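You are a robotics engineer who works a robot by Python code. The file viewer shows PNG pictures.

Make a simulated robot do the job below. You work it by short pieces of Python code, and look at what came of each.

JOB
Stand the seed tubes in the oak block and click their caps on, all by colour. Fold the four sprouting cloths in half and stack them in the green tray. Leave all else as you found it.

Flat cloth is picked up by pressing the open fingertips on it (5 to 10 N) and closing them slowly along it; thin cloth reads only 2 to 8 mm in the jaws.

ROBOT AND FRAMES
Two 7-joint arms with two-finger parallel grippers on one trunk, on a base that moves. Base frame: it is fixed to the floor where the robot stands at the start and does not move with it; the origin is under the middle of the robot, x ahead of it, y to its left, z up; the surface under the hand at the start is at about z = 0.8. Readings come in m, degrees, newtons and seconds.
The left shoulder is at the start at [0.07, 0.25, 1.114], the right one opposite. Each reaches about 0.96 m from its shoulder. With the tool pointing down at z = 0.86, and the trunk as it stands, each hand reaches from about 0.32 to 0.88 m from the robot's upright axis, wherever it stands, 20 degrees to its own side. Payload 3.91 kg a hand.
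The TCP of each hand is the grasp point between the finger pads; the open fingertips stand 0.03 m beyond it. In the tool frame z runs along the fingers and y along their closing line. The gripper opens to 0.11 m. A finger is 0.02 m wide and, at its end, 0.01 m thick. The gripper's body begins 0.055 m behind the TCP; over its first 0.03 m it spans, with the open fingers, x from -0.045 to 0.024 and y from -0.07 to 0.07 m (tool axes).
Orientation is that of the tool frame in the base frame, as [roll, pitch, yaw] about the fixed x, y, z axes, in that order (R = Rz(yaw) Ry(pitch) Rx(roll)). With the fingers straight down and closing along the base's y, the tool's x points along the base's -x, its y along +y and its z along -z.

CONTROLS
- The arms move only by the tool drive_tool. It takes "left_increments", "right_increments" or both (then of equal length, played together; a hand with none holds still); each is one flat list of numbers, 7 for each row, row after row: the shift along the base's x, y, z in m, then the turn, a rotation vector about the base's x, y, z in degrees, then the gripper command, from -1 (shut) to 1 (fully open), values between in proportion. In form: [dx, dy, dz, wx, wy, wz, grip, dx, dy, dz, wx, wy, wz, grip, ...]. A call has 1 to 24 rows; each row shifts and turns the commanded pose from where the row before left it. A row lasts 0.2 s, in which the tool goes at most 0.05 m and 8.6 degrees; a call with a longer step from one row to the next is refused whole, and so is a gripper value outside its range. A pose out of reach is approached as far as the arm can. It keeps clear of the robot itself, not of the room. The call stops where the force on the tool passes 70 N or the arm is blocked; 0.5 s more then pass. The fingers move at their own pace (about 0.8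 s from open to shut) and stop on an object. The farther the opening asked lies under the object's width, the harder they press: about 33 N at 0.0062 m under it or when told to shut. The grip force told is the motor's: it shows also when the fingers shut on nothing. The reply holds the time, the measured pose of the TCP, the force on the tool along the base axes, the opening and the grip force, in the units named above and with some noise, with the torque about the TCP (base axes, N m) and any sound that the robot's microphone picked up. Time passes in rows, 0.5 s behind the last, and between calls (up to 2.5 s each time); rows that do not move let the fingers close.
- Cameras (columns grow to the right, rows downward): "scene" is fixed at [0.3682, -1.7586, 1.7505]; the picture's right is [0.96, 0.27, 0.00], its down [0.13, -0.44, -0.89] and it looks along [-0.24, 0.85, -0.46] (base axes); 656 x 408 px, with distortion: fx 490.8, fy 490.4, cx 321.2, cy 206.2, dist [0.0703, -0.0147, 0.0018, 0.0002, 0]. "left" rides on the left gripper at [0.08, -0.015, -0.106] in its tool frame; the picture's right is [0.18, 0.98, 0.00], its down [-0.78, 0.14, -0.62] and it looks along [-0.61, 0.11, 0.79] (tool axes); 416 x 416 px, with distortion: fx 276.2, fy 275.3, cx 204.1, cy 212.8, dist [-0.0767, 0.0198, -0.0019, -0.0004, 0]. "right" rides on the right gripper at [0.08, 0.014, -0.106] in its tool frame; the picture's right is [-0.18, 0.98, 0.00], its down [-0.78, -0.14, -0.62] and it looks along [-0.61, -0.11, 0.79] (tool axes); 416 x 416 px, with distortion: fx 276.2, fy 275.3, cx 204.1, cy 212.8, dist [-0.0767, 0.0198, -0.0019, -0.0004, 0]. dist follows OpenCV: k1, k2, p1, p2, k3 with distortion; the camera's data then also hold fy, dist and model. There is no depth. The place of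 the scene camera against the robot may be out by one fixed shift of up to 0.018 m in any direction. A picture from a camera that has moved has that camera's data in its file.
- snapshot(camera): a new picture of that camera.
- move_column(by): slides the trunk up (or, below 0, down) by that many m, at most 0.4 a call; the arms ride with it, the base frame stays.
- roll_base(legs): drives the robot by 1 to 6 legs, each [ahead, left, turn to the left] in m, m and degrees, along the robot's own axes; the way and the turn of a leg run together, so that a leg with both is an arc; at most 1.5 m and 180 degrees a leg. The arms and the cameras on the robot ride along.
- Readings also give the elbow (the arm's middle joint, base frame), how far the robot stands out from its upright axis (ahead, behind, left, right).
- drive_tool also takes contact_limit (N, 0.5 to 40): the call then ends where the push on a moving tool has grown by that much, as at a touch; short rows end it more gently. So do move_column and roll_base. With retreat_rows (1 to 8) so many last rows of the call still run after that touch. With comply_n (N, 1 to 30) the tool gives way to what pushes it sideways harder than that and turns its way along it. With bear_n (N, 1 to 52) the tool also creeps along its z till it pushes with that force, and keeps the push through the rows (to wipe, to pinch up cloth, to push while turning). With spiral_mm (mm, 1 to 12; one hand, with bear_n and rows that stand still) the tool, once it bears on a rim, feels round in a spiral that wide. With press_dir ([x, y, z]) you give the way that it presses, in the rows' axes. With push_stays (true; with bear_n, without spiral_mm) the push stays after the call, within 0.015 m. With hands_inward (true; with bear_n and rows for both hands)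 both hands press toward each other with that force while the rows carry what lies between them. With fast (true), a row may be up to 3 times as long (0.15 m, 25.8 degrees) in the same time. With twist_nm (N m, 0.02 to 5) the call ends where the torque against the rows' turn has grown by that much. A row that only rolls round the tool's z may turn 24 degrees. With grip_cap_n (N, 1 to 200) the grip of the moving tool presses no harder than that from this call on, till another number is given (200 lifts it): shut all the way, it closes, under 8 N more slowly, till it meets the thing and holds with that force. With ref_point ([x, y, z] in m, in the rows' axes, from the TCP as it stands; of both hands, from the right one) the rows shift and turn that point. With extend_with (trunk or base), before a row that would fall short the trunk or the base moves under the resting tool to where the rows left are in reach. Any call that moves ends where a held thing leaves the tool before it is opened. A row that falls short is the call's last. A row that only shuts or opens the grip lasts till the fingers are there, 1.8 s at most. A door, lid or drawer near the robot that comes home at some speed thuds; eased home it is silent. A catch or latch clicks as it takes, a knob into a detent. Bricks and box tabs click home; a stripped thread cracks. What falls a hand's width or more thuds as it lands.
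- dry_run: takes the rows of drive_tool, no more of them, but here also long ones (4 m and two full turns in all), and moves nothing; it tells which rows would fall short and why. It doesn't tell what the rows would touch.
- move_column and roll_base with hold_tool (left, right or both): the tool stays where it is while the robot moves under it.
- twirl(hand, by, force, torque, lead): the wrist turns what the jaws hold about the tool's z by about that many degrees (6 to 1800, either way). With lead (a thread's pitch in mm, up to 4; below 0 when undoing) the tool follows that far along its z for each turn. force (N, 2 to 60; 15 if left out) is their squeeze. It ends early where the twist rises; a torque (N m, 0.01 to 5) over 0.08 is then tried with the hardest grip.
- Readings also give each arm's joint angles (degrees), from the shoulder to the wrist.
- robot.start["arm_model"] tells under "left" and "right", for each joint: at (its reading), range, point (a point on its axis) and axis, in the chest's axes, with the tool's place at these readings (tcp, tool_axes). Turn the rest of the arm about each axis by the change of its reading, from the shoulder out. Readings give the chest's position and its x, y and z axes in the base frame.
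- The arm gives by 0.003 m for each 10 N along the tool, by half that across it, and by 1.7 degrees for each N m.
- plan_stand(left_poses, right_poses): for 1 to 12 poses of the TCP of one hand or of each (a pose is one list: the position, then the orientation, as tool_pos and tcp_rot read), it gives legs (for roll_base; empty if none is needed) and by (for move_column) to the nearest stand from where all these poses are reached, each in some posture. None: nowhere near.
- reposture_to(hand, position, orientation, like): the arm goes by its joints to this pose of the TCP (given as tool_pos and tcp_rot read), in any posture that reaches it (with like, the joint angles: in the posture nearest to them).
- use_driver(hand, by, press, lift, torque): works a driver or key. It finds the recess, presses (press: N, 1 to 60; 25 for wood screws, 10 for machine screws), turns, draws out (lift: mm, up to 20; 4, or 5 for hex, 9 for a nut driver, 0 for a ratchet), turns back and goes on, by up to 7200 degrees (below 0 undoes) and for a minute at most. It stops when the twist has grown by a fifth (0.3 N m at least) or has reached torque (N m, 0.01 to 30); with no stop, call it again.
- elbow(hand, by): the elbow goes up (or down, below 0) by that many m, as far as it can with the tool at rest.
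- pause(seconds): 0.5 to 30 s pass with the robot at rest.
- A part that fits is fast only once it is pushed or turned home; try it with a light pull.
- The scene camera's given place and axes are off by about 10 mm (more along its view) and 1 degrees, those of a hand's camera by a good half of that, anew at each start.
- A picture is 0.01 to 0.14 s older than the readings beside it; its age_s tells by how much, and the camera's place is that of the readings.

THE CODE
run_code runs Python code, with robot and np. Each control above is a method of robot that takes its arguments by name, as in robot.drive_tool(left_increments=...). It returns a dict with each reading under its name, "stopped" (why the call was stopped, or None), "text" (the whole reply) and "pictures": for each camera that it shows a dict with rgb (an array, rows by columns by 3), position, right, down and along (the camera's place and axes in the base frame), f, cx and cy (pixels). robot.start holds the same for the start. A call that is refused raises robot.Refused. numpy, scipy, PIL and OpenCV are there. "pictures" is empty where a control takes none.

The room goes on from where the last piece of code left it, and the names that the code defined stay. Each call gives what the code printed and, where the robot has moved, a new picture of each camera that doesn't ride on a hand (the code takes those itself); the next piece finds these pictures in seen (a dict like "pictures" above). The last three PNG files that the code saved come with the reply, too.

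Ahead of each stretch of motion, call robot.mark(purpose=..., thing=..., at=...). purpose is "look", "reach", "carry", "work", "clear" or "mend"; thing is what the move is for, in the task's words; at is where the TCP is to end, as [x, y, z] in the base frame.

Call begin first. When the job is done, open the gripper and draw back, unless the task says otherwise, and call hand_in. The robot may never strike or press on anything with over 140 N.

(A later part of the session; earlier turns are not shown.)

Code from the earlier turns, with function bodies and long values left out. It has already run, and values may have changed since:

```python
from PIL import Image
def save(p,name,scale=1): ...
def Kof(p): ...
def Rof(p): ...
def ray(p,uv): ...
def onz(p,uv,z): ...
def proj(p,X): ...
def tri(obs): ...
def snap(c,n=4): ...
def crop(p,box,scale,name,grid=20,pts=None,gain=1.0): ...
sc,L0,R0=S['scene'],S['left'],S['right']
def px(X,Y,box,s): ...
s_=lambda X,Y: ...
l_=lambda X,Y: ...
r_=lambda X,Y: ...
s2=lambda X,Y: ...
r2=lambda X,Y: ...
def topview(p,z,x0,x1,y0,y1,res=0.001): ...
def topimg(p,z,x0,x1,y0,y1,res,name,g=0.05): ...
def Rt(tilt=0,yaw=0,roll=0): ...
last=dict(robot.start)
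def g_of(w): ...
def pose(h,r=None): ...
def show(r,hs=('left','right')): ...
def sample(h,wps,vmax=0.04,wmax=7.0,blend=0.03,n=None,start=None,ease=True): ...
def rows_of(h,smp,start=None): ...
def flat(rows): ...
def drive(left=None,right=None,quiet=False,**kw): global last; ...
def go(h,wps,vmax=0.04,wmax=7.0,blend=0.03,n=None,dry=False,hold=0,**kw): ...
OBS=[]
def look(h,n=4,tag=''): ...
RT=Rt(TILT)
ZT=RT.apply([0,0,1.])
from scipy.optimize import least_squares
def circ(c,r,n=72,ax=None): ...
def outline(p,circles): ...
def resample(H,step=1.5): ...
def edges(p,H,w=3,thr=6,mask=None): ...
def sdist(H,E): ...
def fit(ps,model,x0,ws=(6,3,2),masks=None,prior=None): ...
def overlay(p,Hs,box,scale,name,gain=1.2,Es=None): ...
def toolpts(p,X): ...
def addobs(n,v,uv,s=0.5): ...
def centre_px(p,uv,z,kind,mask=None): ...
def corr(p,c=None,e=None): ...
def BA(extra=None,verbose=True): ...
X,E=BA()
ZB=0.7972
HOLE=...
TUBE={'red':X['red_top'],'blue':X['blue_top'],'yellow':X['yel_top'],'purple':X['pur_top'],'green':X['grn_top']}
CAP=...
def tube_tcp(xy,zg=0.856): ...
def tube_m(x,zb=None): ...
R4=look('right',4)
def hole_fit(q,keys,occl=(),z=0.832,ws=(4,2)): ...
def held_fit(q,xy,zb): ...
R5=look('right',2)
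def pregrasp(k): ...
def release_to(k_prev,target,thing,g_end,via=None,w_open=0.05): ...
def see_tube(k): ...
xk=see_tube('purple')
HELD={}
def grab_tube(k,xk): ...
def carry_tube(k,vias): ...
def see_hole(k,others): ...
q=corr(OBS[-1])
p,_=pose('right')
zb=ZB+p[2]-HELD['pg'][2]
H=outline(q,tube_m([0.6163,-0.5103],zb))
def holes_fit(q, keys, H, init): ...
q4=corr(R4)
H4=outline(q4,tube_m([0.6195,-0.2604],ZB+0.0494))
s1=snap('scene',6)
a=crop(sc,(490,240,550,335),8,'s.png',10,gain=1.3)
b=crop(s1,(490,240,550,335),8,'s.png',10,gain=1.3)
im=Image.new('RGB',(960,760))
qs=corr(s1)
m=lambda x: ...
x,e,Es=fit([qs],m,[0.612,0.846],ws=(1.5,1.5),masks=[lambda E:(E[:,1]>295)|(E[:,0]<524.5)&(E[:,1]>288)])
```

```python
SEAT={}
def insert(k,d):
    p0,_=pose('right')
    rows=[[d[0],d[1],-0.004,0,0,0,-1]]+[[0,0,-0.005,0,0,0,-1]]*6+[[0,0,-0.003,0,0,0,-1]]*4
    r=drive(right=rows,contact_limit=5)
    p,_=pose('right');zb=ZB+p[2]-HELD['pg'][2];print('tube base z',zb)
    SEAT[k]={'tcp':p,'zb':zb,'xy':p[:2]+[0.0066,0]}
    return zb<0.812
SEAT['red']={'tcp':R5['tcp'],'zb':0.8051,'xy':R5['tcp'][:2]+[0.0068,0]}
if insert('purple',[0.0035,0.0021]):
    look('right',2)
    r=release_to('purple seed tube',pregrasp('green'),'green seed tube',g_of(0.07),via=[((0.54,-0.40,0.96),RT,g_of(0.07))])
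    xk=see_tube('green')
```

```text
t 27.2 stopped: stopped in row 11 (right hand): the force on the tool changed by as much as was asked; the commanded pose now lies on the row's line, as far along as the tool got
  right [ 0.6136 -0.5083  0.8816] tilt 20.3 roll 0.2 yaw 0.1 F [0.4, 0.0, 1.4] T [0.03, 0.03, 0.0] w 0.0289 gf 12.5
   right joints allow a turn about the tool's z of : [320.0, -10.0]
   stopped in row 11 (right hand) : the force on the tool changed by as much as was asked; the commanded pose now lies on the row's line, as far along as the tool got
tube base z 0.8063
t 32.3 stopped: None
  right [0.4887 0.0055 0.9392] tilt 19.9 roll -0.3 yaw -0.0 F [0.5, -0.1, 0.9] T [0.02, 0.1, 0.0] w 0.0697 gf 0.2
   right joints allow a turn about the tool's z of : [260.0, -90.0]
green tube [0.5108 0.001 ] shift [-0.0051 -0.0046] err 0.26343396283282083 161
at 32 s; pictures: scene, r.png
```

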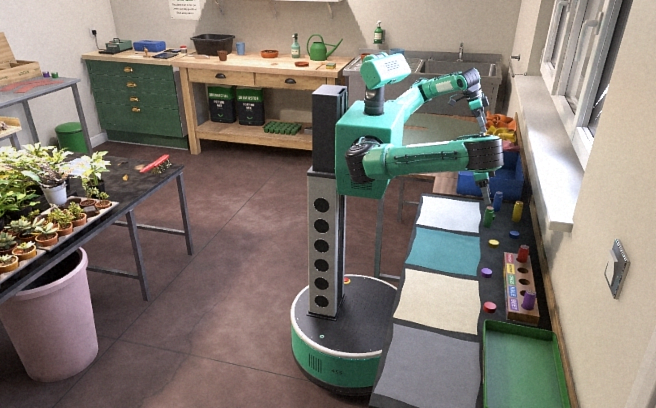

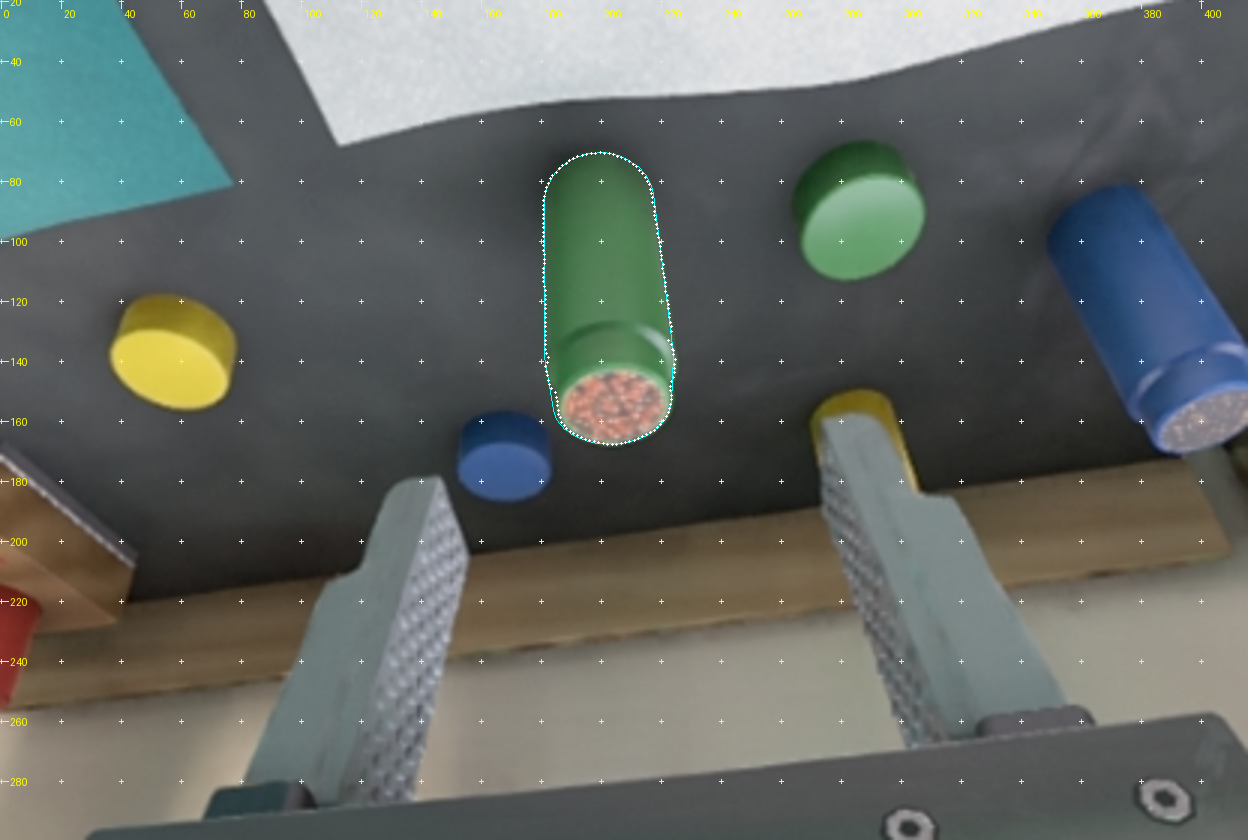

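```python
for i,k in enumerate(['red','yellow','green','blue','purple']):
    HOLE[k]=np.array([0.6168,-0.2624,0.832])+i/4*np.array([0.0034,-0.2459,0.0])
HZ={k:0.832+0.002*i/4 for i,k in enumerate(['red','yellow','green','blue','purple'])}
def see_hole(k,others):
    P=look('right',4);q=corr(P);p,_=pose('right');pg=HELD['pg']
    zb=ZB+p[2]-pg[2];xy=p[:2]+[0.0065,0]
    xt,e,Et=held_fit(q,xy,zb);print('tube',xt,e,'off from tcp',xt-p[:2])
    H=outline(q,tube_m(xt,zb));out={};z=HZ[k]
    for kk in [k]+others:
        m=lambda x:[((x[0],x[1],z),0.0164)]
        x,e,Es=fit([q],m,HOLE[kk][:2],ws=(4,3,2),masks=[lambda E:sdist(H,E)>3]);out[kk]=(x,e,Es[0]);print(kk,x,x-HOLE[kk][:2],e)
    overlay(q,[H]+[outline(q,[((x[0],x[1],z),0.0164)]) for x,_,_ in out.values()],(40,40,376,260),4,'r.png',Es=[Et]+[v[2] for v in out.values()],gain=1.4)
    d=out[k][0]-xt;print('correction',d);HELD['hole']=out[k][0]
    return d
if grab_tube('green',xk):
    pg=HELD['pg']
    r=carry_tube('green',[pg+[0,-0.01,0.06],(0.55,-0.28,0.942),(0.595,-0.38,0.94)])
    d=see_hole('green',['blue','yellow'])
```

```text
t 35.2 stopped: None
  right [0.5044 0.0005 0.8724] tilt 19.9 roll 0.1 yaw 0.0 F [0.3, -0.4, 0.7] T [0.05, 0.06, 0.01] w 0.0289 gf 15.8
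   left_mean force : [0.01, -0.14, 0.05]
   right_mean force : [0.23, -0.07, 0.79]
   right joints allow a turn about the tool's z of : [270.0, -100.0]
t 39.1 stopped: None
  right [ 0.6131 -0.3858  0.9225] tilt 20.4 roll 0.4 yaw 0.3 F [0.1, -0.2, 0.7] T [0.03, 0.05, 0.01] w 0.0286 gf 15.8
   right joints allow a turn about the tool's z of : [310.0, -30.0]
tube [ 0.6203 -0.3853] 0.23821084785174265 off from tcp [0.0072 0.0005]
green [ 0.6185 -0.385 ] [0.     0.0004] 0.12487792264997535
blue [ 0.6182 -0.447 ] [-0.0011 -0.0002] 0.22495883597577968
yellow [ 0.6188 -0.3227] [0.0011 0.0012] 0.004929081875538754
correction [-0.0018  0.0003]
at 39 s; pictures: scene, r.png
```

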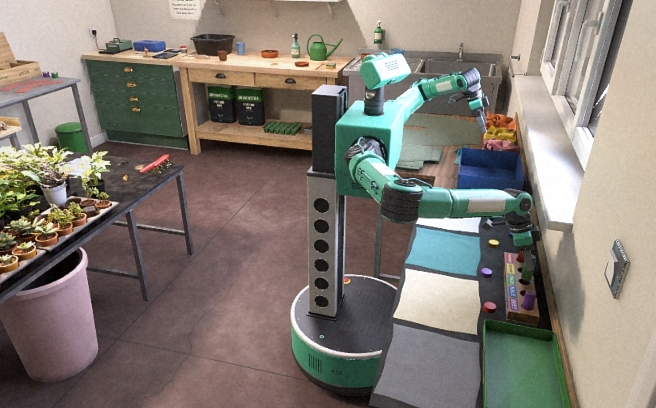

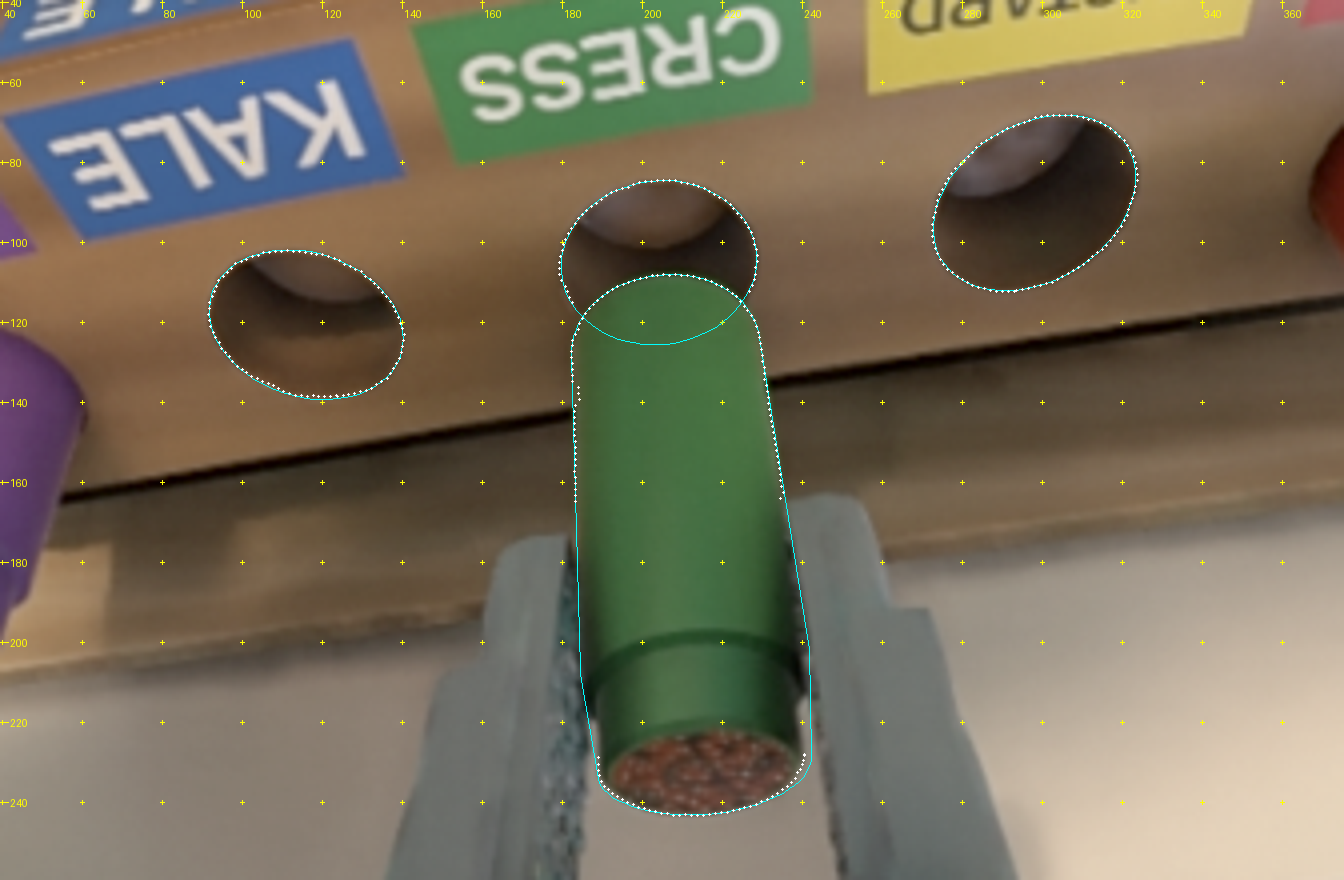

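```python
TUBE['blue'][:2]+=[-0.005,-0.005];TUBE['yellow'][:2]+=[-0.004,-0.004]
if insert('green',d):
    look('right',2)
    r=release_to('green seed tube',pregrasp('blue'),'blue seed tube',g_of(0.07),via=[((0.55,-0.29,0.96),RT,g_of(0.07))])
    xk=see_tube('blue')
```

```text
t 42.0 stopped: stopped in row 11 (right hand): the force on the tool changed by as much as was asked; the commanded pose now lies on the row's line, as far along as the tool got
  right [ 0.6108 -0.3855  0.8812] tilt 20.4 roll 0.4 yaw 0.3 F [0.2, -0.6, 1.0] T [0.08, 0.07, 0.03] w 0.0286 gf 15.7
   right joints allow a turn about the tool's z of : [310.0, -40.0]
   stopped in row 11 (right hand) : the force on the tool changed by as much as was asked; the commanded pose now lies on the row's line, as far along as the tool got
tube base z 0.8059999999999999
t 46.4 stopped: None
  right [0.5174 0.1465 0.9387] tilt 19.9 roll -0.1 yaw -0.1 F [0.1, -0.4, 1.0] T [0.06, 0.04, 0.01] w 0.0692 gf 0.1
   right joints allow a turn about the tool's z of : [270.0, -90.0]
blue tube [0.5462 0.1486] shift [0.0002 0.0032] err 0.24479429734900748 159
at 46 s; pictures: scene, r.png
```

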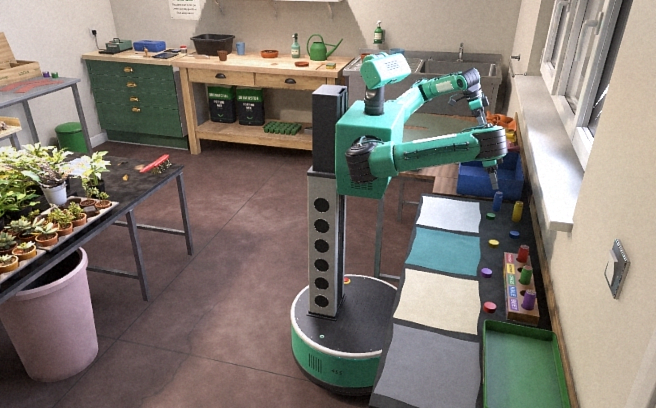

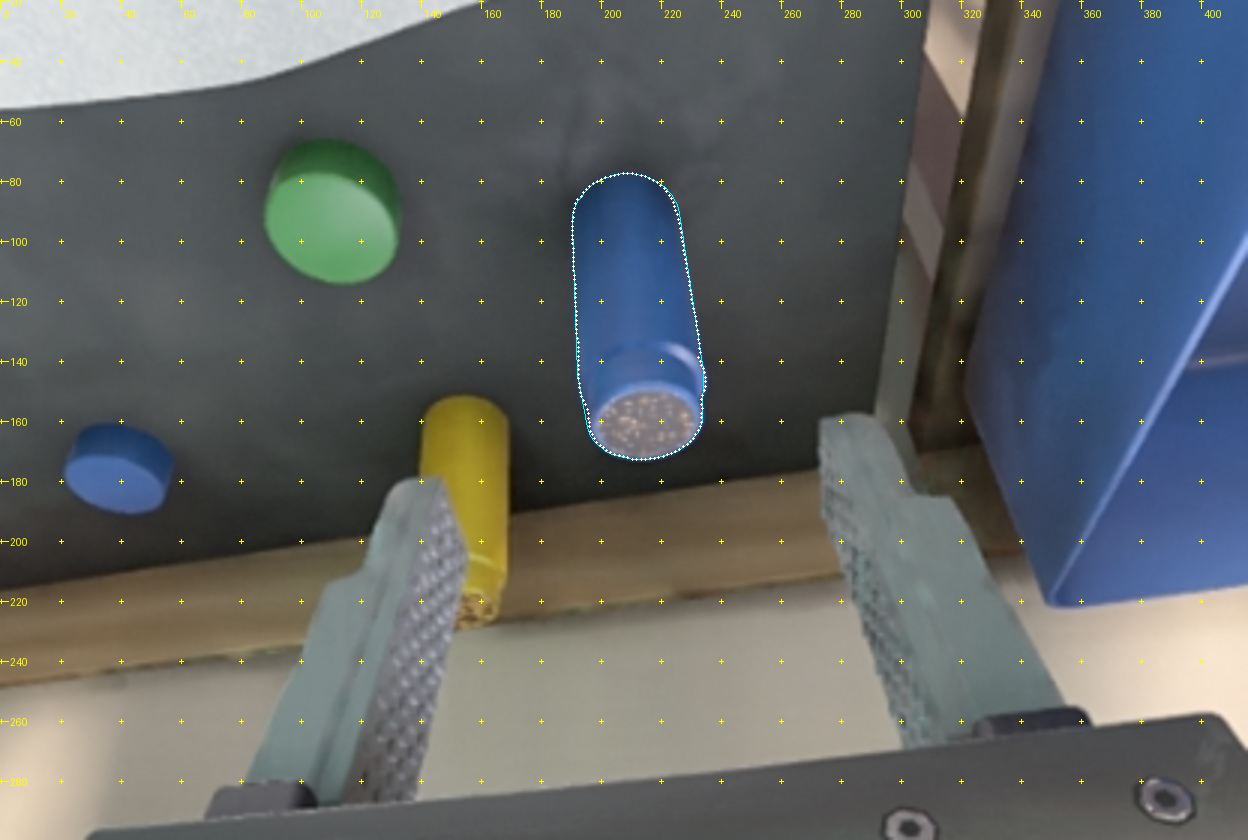

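```python
if grab_tube('blue',xk):
    pg=HELD['pg']
    r=carry_tube('blue',[pg+[0,-0.01,0.062],(0.545,-0.33,0.945),(0.565,-0.443,0.94)])
    d=see_hole('blue',[])
```

```text
t 49.7 stopped: None
  right [0.5406 0.1469 0.8725] tilt 19.7 roll -0.2 yaw -0.2 F [0.1, 0.1, 0.9] T [0.04, 0.05, 0.01] w 0.0291 gf 12.9
   left_mean force : [-0.03, -0.1, -0.08]
   right_mean force : [0.27, -0.17, 0.74]
   right joints allow a turn about the tool's z of : [290.0, -90.0]
t 54.5 stopped: None
  right [ 0.6129 -0.4465  0.9236] tilt 20.4 roll 0.3 yaw 0.2 F [0.2, -0.2, 0.6] T [0.03, 0.05, 0.0] w 0.0289 gf 12.6
   right joints allow a turn about the tool's z of : [310.0, -20.0]
tube [ 0.6172 -0.4461] 0.442036955194705 off from tcp [0.0043 0.0004]
blue [ 0.6195 -0.4466] [0.0002 0.0002] 0.012481778273012084
correction [ 0.0023 -0.0005]
at 55 s; pictures: scene, r.png
```

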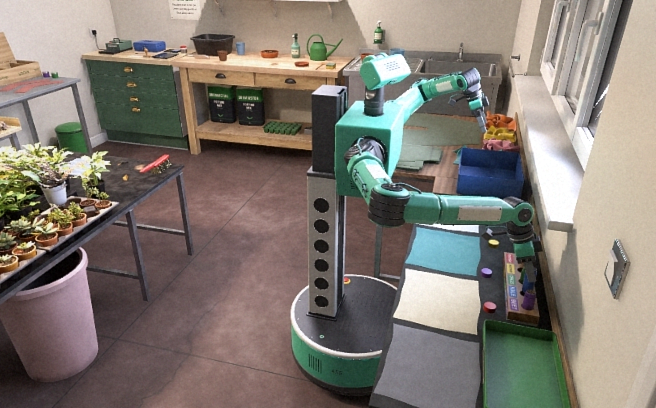

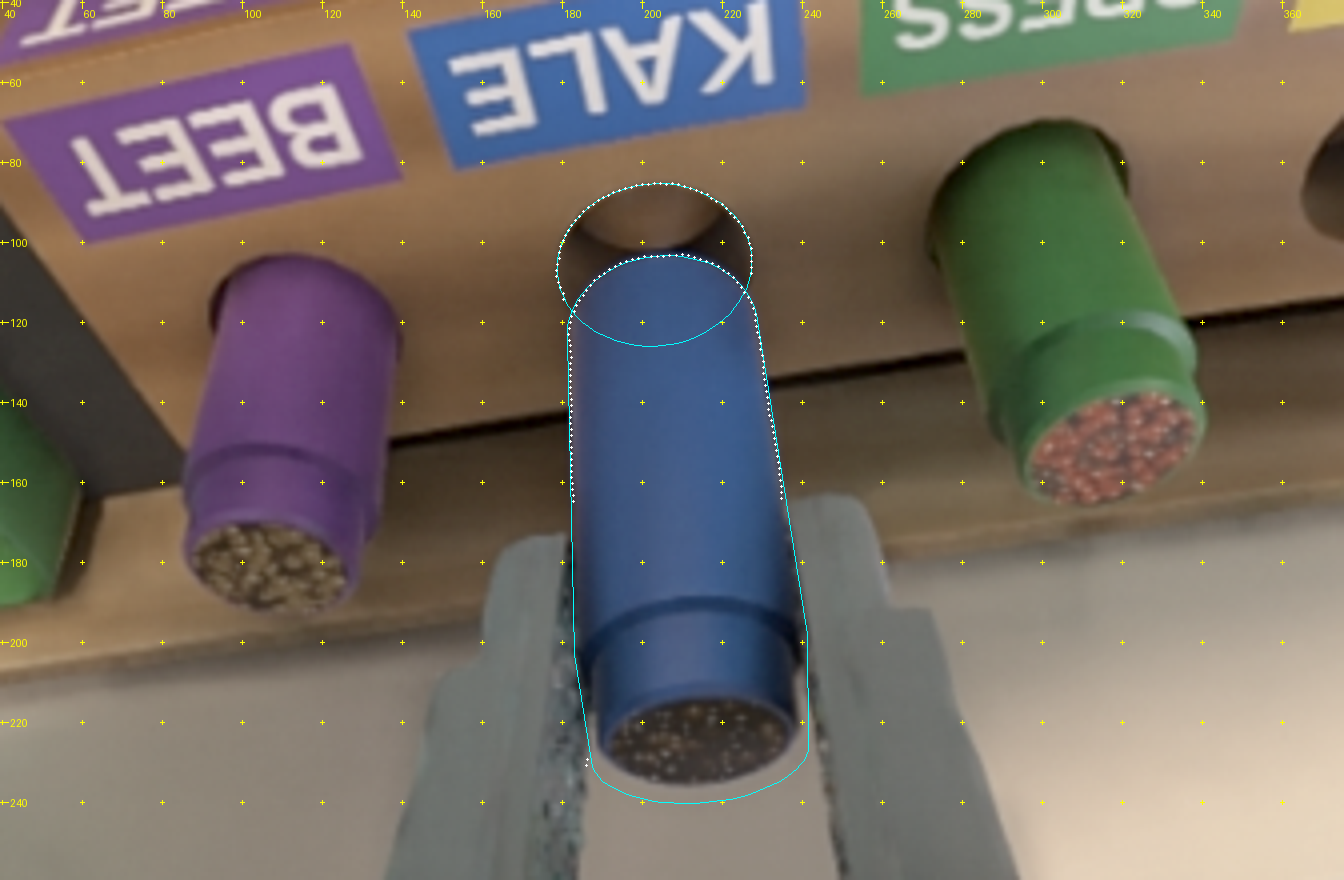

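```python
def tube_m(x,zb=None):
    zb=ZB if zb is None else zb
    return [((x[0],x[1],zb+0.0795),0.0128),((x[0],x[1],zb+0.062),0.0149),((x[0],x[1],zb+0.0044),0.0149)]
def held_fit3(q,xy,zb):
    m=lambda x:tube_m(x,x[2])
    x,e,Es=fit([q],m,[xy[0],xy[1],zb],ws=(7,4,2),masks=[lambda E:(E[:,1]<165)|(E[:,1]>218)]);return x,e,Es[0]
for P in OBS:
    if P['hand']=='right' and P['w']<0.035 and P['tcp'][2]>0.91:
        q=corr(P);x,e,Et=held_fit3(q,P['tcp'][:2]+[0.0065,0],P['tcp'][2]-0.0757);print(x,x-P['tcp'],e)
overlay(q,[outline(q,tube_m(x,x[2]))],(140,70,280,260),5,'r.png',Es=[Et],gain=1.4)
```

```text
[ 0.6185 -0.2603  0.8477] [ 0.0062 -0.     -0.075 ] 0.0323909025543504
[ 0.616  -0.5103  0.8476] [ 0.006   0.0005 -0.075 ] 0.23514129511089243
[ 0.6202 -0.3853  0.8474] [ 0.0071  0.0005 -0.0751] 0.23712757750135038
[ 0.6197 -0.4463  0.8444] [ 0.0068  0.0002 -0.0792] 0.23716565500807968
at 55 s; pictures: r.png
```

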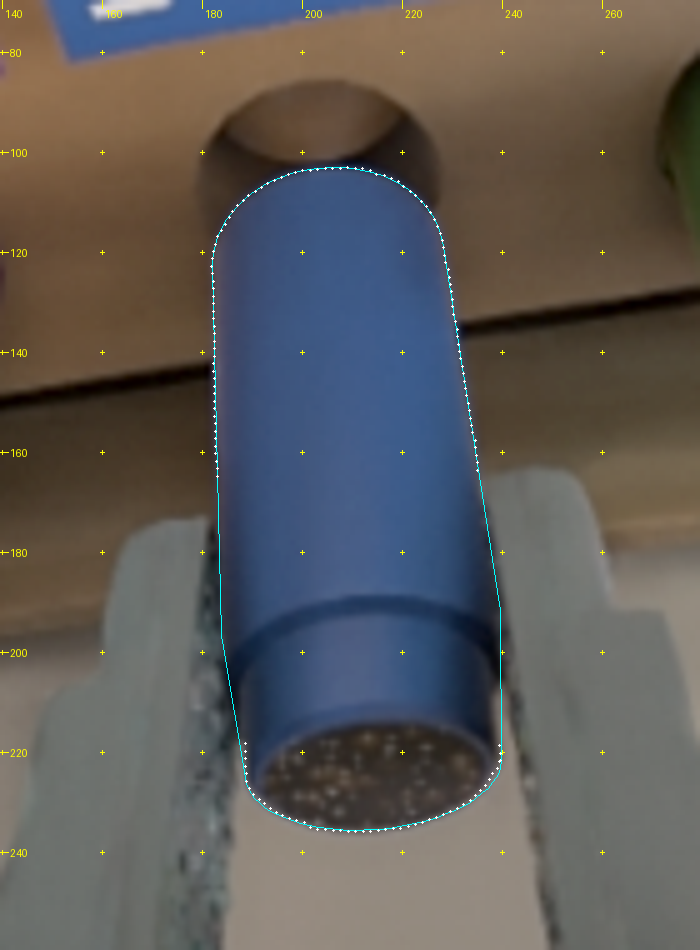

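```python
HELD['pg'][2]+=0.004
def see_hole(k,others):
    P=look('right',4);q=corr(P);p,_=pose('right')
    xt,e,Et=held_fit3(q,p[:2]+[0.0065,0],p[2]-0.0757);print('tube',xt,e,'off from tcp',xt-p)
    HELD['pg'][2]=ZB-(xt[2]-p[2])+0.0007
    H=outline(q,tube_m(xt,xt[2]));out={};z=HZ[k]
    for kk in [k]+others:
        m=lambda x:[((x[0],x[1],z),0.0164)]
        x,e,Es=fit([q],m,HOLE[kk][:2],ws=(4,3,2),masks=[lambda E:sdist(H,E)>3]);out[kk]=(x,e,Es[0]);print(kk,x,x-HOLE[kk][:2],e)
    overlay(q,[H]+[outline(q,[((x[0],x[1],z),0.0164)]) for x,_,_ in out.values()],(40,40,376,260),4,'r.png',Es=[Et]+[v[2] for v in out.values()],gain=1.4)
    d=out[k][0]-xt[:2];print('correction',d);HELD['hole']=out[k][0]
    return d
if insert('blue',[-0.0002,-0.0003]):
    look('right',2)
    r=release_to('blue seed tube',pregrasp('yellow'),'yellow seed tube',g_of(0.07),via=[((0.57,-0.36,0.965),RT,g_of(0.05))],w_open=0.046)
    xk=see_tube('yellow')
```

```text
t 57.1 stopped: stopped in row 10 (right hand): the force on the tool changed by as much as was asked; the commanded pose now lies on the row's line, as far along as the tool got
  right [ 0.6128 -0.4466  0.8856] tilt 20.4 roll 0.4 yaw 0.2 F [-0.1, 0.0, 1.3] T [0.03, 0.06, 0.0] w 0.0289 gf 12.0
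   right joints allow a turn about the tool's z of : [310.0, -20.0]
   stopped in row 10 (right hand) : the force on the tool changed by as much as was asked; the commanded pose now lies on the row's line, as far along as the tool got
tube base z 0.8063
t 62.2 stopped: None
  right [0.5897 0.078  0.9386] tilt 19.8 roll -0.5 yaw -0.3 F [0.4, -0.4, 0.9] T [0.06, 0.08, 0.02] w 0.0689 gf 0.0
   right joints allow a turn about the tool's z of : [280.0, -80.0]
yellow tube [0.618  0.0809] shift [0.0001 0.003 ] err 0.2447385229928849 154
at 62 s; pictures: scene, r.png
```

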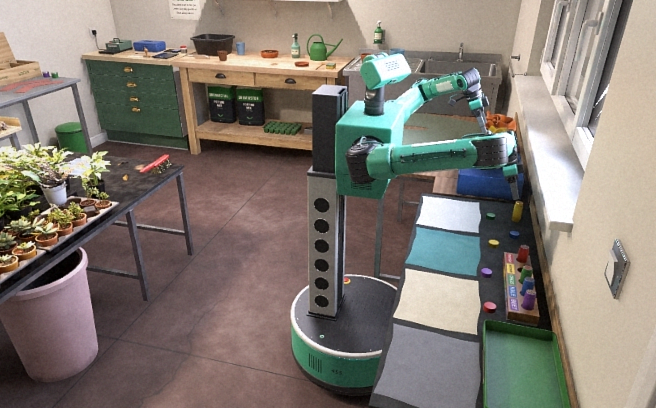

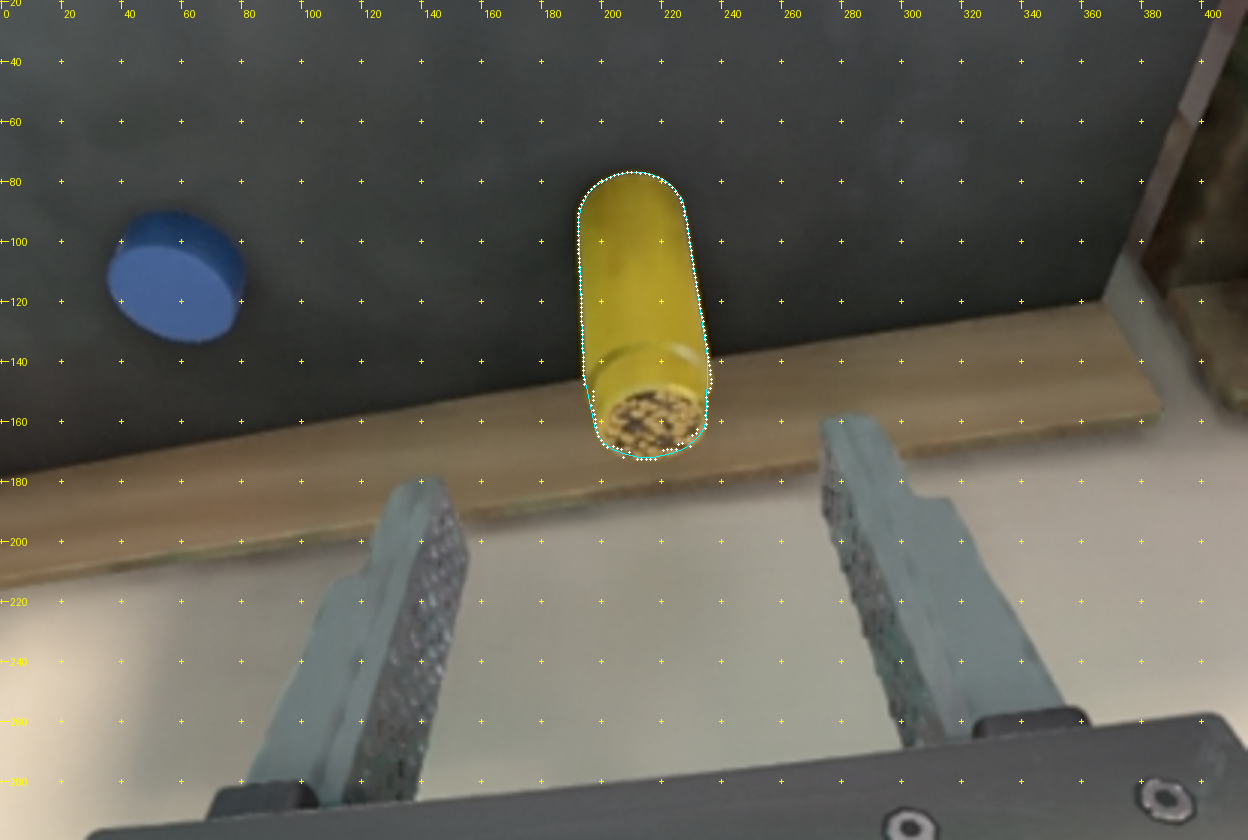

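```python
for P,k in [(P,k) for P in OBS for k in TUBE if P['hand']=='right' and P['w']>0.06 and abs(P['tcp'][1]-TUBE[k][1])<0.02]:
    q=corr(P);x,e,Es=fit([q],lambda x:tube_m(x,x[2]),[P['tcp'][0]+0.027,P['tcp'][1],ZB],ws=(8,4,2));print(k,x,e)
if grab_tube('yellow',xk):
    Pg=look('right',2);q=corr(Pg);p,_=pose('right');print('in hand',held_fit3(q,p[:2]+[0.0065,0],p[2]-0.0757)[0]-p)
    pg=HELD['pg']
    r=carry_tube('yellow',[pg+[-0.015,-0.01,0.062],(0.545,-0.22,0.945),(0.565,-0.32,0.94)])
    d=see_hole('yellow',[])
```

```text
red [ 0.5156 -0.4125  0.7997] 0.24031446277771512
purple [ 0.6183 -0.1199  0.7986] 0.19485326908958303
green [0.5103 0.001  0.7979] 0.2549355763461677
blue [0.5461 0.1486 0.7975] 0.24386154637358817
yellow [0.6186 0.0808 0.7961] 0.2119381159503165
t 65.0 stopped: None
  right [0.6123 0.0804 0.8727] tilt 20.0 roll 0.1 yaw 0.1 F [0.1, -0.5, 0.8] T [0.05, 0.05, 0.02] w 0.0291 gf 12.0
   left_mean force : [-0.07, -0.19, -0.08]
   right_mean force : [0.26, -0.08, 0.95]
   right joints allow a turn about the tool's z of : [300.0, -80.0]
in hand [ 0.0062 -0.0002 -0.0743]
t 69.2 stopped: None
  right [ 0.6105 -0.3233  0.9237] tilt 20.2 roll 0.1 yaw -0.1 F [0.2, -0.1, 0.6] T [0.01, 0.06, 0.0] w 0.0291 gf 12.2
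   right joints allow a turn about the tool's z of : [300.0, -40.0]
tube [ 0.6171 -0.3234  0.8492] 0.23441203558392631 off from tcp [ 0.0066 -0.0001 -0.0745]
yellow [ 0.6176 -0.3236] [-0.0001  0.0003] 0.004297802838089448
correction [ 0.0005 -0.0001]
at 69 s; pictures: scene, r.png
```

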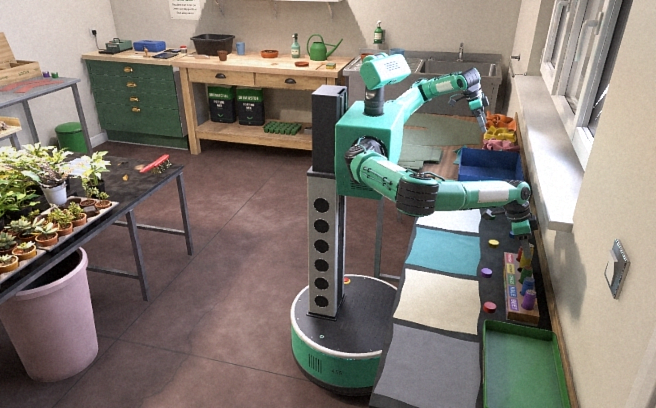

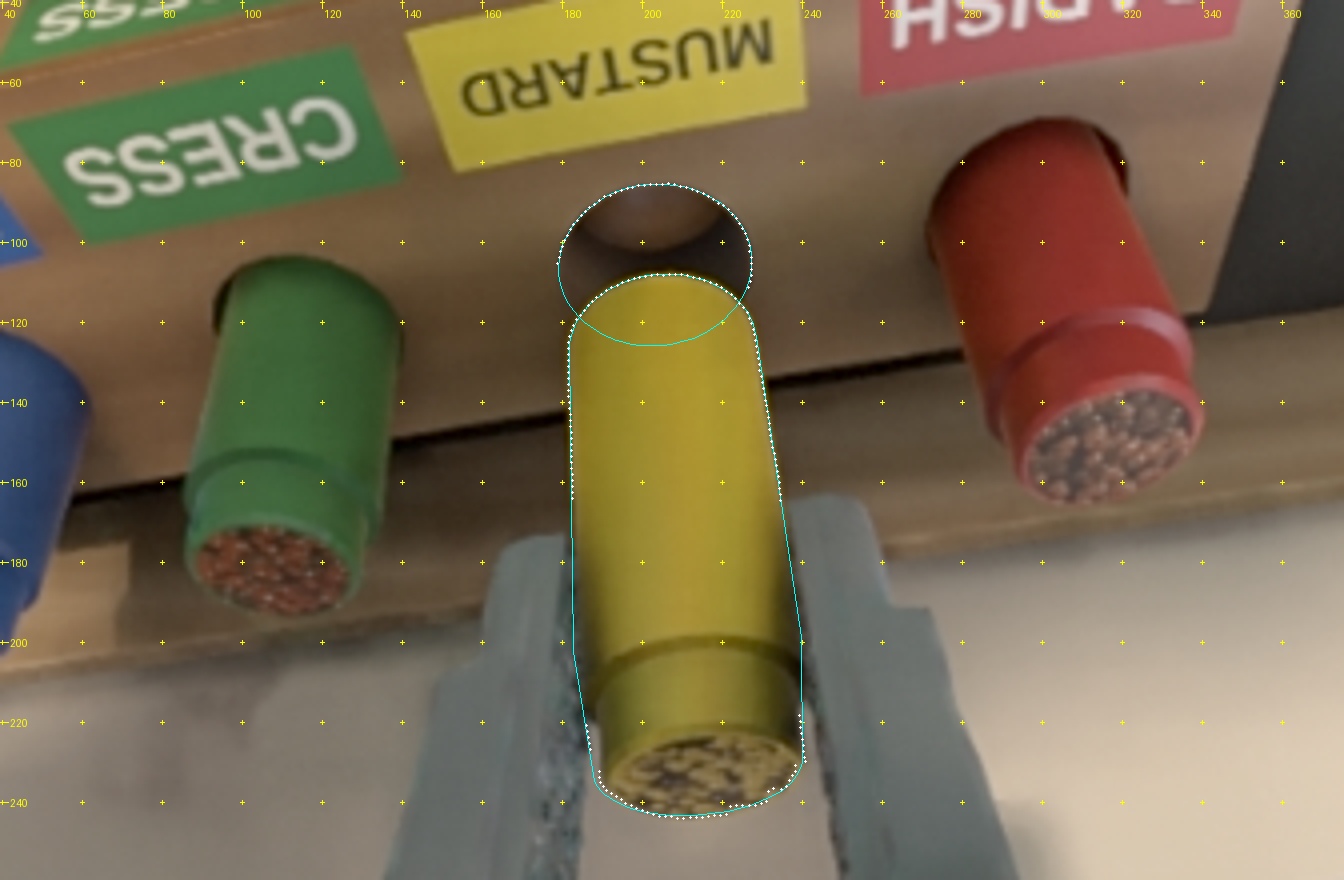

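```python
def cap_m(x,zb): return [((x[0],x[1],zb+0.015),0.017),((x[0],x[1],zb),0.017)]
def cap_tcp(xy,zb): return np.array([xy[0]-0.0085,xy[1],zb+0.0015+0.0314])
def precap(k): return cap_tcp(CAP[k],ZB)+np.array([-0.016,0,0.045])
def see_cap(k,zb):
    P=look('right',4);q=corr(P)
    x,e,Es=fit([q],lambda x:cap_m(x,zb),CAP[k][:2],ws=(10,5,2))
    x3,e3,_=fit([q],lambda x:cap_m(x,x[2]),np.r_[x,zb],ws=(2,2))
    print(k,'cap',x,'shift',x-CAP[k][:2],'err',e,len(Es[0]),'free z',x3,e3)
    overlay(q,[outline(q,cap_m(x,zb))],(0,20,416,300),3,'r.png',Es=Es,gain=1.3)
    return x
if insert('yellow',d):
    look('right',2)
    r=release_to('yellow seed tube',precap('purple'),'purple cap',g_of(0.065),via=[((0.53,-0.327,0.935),RT,g_of(0.06))],w_open=0.046)
    xk=see_cap('purple',0.7985)
print(SEAT)
```

```text
t 70.8 stopped: stopped in row 5 (right hand): the force on the tool changed by as much as was asked; the commanded pose now lies on the row's line, as far along as the tool got
  right [ 0.6108 -0.3233  0.9063] tilt 20.2 roll 0.1 yaw -0.2 F [0.3, -0.4, 0.9] T [0.07, 0.09, 0.01] w 0.0289 gf 12.1
   right joints allow a turn about the tool's z of : [300.0, -40.0]
   stopped in row 5 (right hand) : the force on the tool changed by as much as was asked; the commanded pose now lies on the row's line, as far along as the tool got
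tube base z 0.8310538965270259
{'red': {'tcp': array([ 0.61  , -0.2625,  0.8812]), 'zb': 0.8051, 'xy': array([ 0.6168, -0.2625])}, 'purple': {'tcp': array([ 0.6136, -0.5083,  0.8816]), 'zb': np.float64(0.8063), 'xy': array([ 0.6202, -0.5083])}, 'green': {'tcp': array([ 0.6108, -0.3855,  0.8812]), 'zb': np.float64(0.8059999999999999), 'xy': array([ 0.6174, -0.3855])}, 'blue': {'tcp': array([ 0.6128, -0.4466,  0.8856]), 'zb': np.float64(0.8063), 'xy': array([ 0.6194, -0.4466])}, 'yellow': {'tcp': array([ 0.6108, -0.3233,  0.9063]), 'zb': np.float64(0.8310538965270259), 'xy': array([ 0.6174, -0.3233])}}
at 71 s; pictures: scene
```

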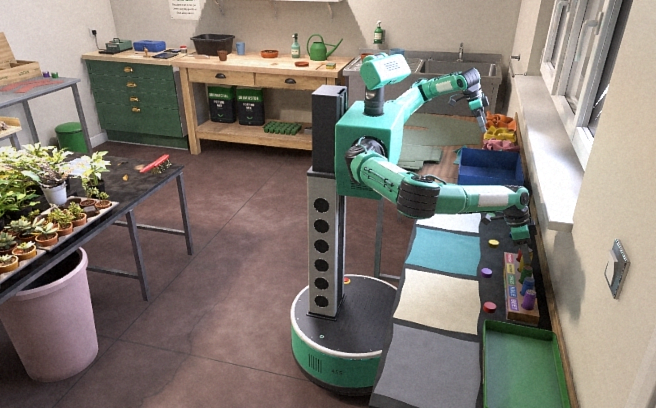

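```python
P=look('right',6);q=corr(P);p,_=pose('right')
xt,e,Et=held_fit3(q,p[:2]+[0.0065,0],p[2]-0.075);print(xt,xt-p,e)
H=outline(q,tube_m(xt,xt[2]))
overlay(q,[outline(q,[((0.6176,-0.3236,HZ['yellow']),0.0164)])],(160,85,260,185),10,'r.png',gain=1.5)
crop(q,(160,85,260,185),10,'r2.png',gain=1.5)
crop(snap('scene',6),(500,235,545,300),14,'s.png',10,gain=1.4)
print(last['text'])
```

```text
[ 0.6176 -0.3236  0.8314] [ 0.0068 -0.0003 -0.0749] 0.24299604274602932
time_s: 70.8
left_tool_pos: [0.4489, 0.362, 1.1004]
left_tcp_rot: [-180.0, 25.0, -180.0]
left_force: [-0.1, -0.1, 0.3]
left_torque: [0.0, 0.01, 0.01]
left_width: 0.11
left_finger_force: 0.0
left_joint angles: [104.1, 79.1, -73.7, 131.2, 92.0, -95.5, 51.9]
left_elbow: [0.1599, 0.6391, 1.139]
right_tool_pos: [0.6108, -0.3233, 0.9063]
right_tcp_rot: [179.9, 20.2, 179.8]
right_force: [0.3, -0.4, 0.9]
right_torque: [0.07, 0.09, 0.01]
right_width: 0.0289
right_finger_force: 12.1
right_joint angles: [108.6, 57.9, -117.5, 109.3, -101.3, 63.2, -125.5]
right_elbow: [0.2889, -0.579, 1.1742]
right joints allow a turn about the tool's z of: [300.0, -40.0]
trunk travel left (down, up): [-0.545, 0.395]
robot x, y, heading: [0.0002, 0.0014, 0.2]
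stands out: [0.63, 0.29, 0.71, 0.66]
chest position: [0.0034, 0.0001, 1.1096]
chest axes: [[1.0, 0.0001, -0.0029], [-0.0001, 1.0, -0.0002], [0.0029, 0.0002, 1.0]]
stopped in row 5 (right hand): the force on the tool changed by as much as was asked; the commanded pose now lies on the row's line, as far along as the tool got
at 71 s; pictures: r.png, r2.png, s.png
```

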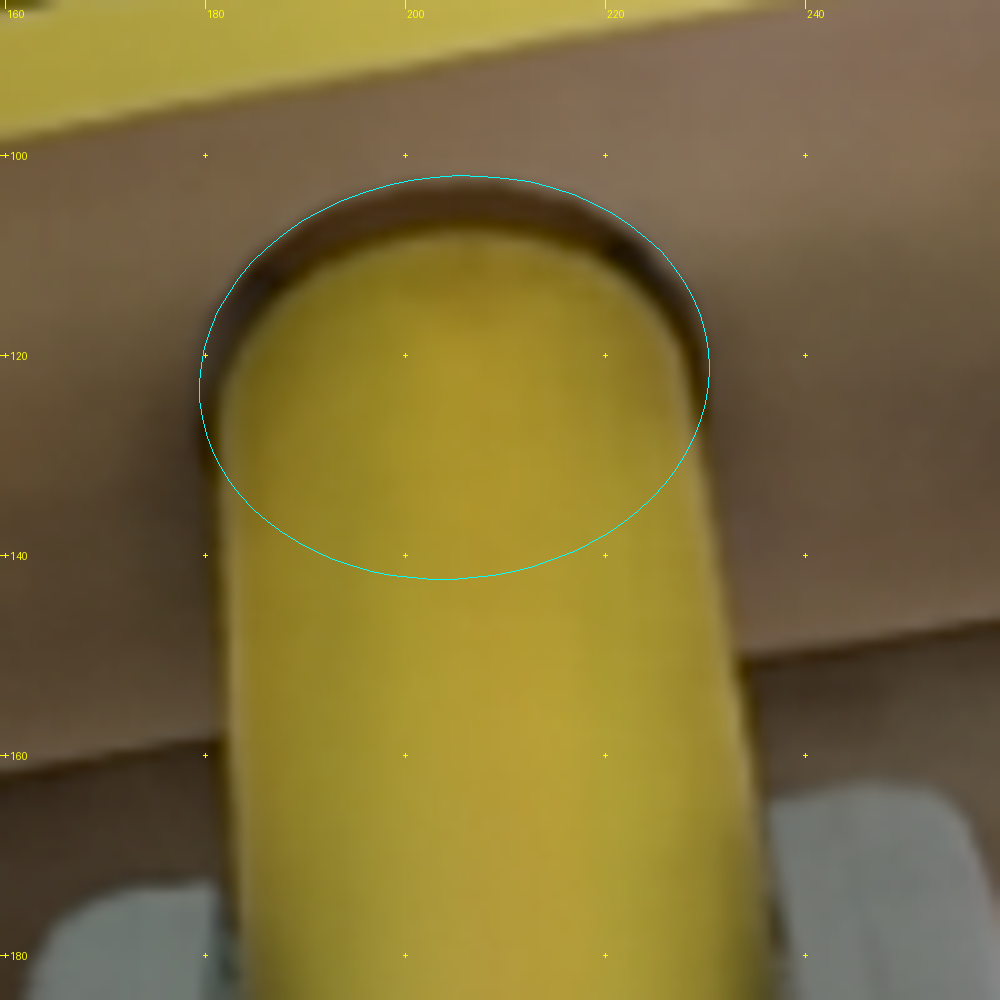

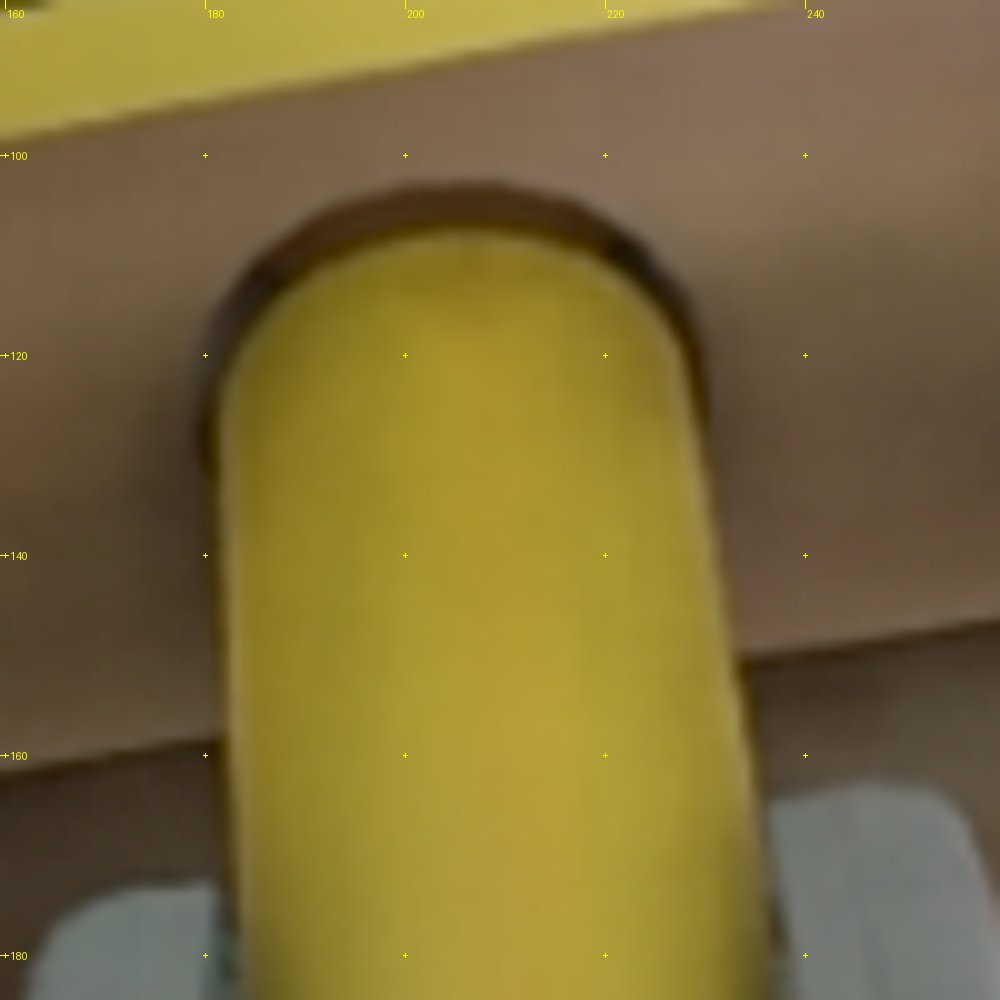

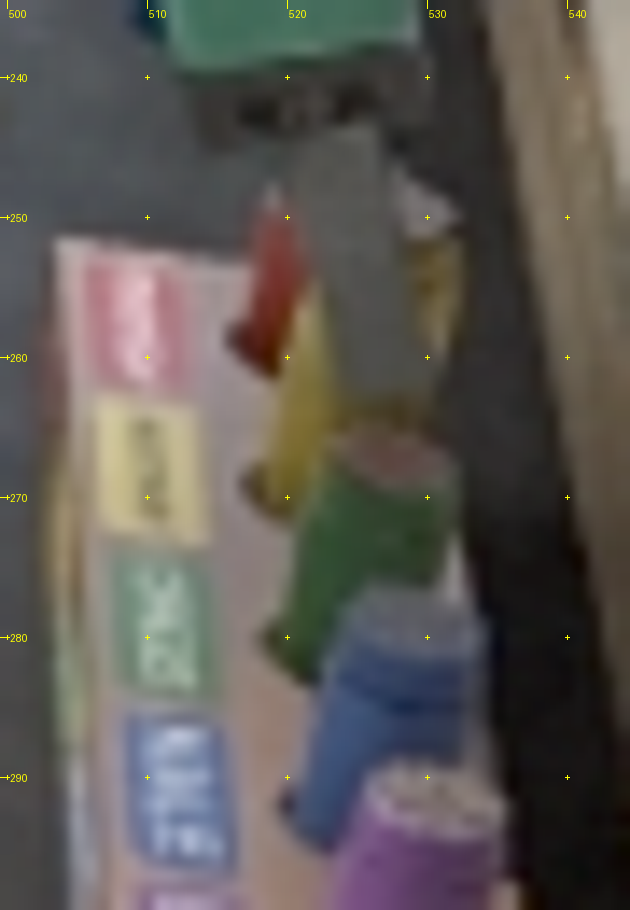

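```python
robot.mark(purpose='carry',thing='yellow seed tube',at=[0.6088,-0.3233,0.881])
rows=[[-0.002,0,0.0005,0,0,0,-1]]+[[0,0,-0.004,0,0,0,-1]]*5+[[0,0,-0.003,0,0,0,-1]]*3
r=drive(right=rows,contact_limit=5)
p,_=pose('right');zb=ZB+p[2]-HELD['pg'][2];print('tube base z',zb)
SEAT['yellow']={'tcp':p,'zb':zb,'xy':p[:2]+[0.0066,0]}
if zb<0.812:
    Py=look('right',4);crop(Py,(150,100,280,260),6,'r2.png',gain=1.5)
    r=release_to('yellow seed tube',precap('purple'),'purple cap',g_of(0.065),via=[((0.53,-0.327,0.935),RT,g_of(0.06))],w_open=0.046)
    xk=see_cap('purple',0.7985)
```

```text
t 73.4 stopped: stopped in row 9 (right hand): the force on the tool changed by as much as was asked; the commanded pose now lies on the row's line, as far along as the tool got
  right [ 0.6092 -0.3237  0.8808] tilt 20.1 roll 0.1 yaw -0.2 F [0.6, -0.1, 0.8] T [0.02, 0.09, 0.01] w 0.0289 gf 12.5
   right joints allow a turn about the tool's z of : [300.0, -50.0]
   stopped in row 9 (right hand) : the force on the tool changed by as much as was asked; the commanded pose now lies on the row's line, as far along as the tool got
tube base z 0.8055538965270258
t 76.0 stopped: None
  right [ 0.4872 -0.3281  0.8757] tilt 20.3 roll 0.2 yaw 0.3 F [0.4, -0.3, 0.6] T [0.05, 0.07, 0.01] w 0.065 gf 0.0
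   right joints allow a turn about the tool's z of : [290.0, -60.0]
purple cap [ 0.5099 -0.329 ] shift [-0.0019 -0.0005] err 0.46803270963473637 112 free z [ 0.5122 -0.3292  0.7959] 0.08273526801483212
at 76 s; pictures: scene, r2.png, r.png
```

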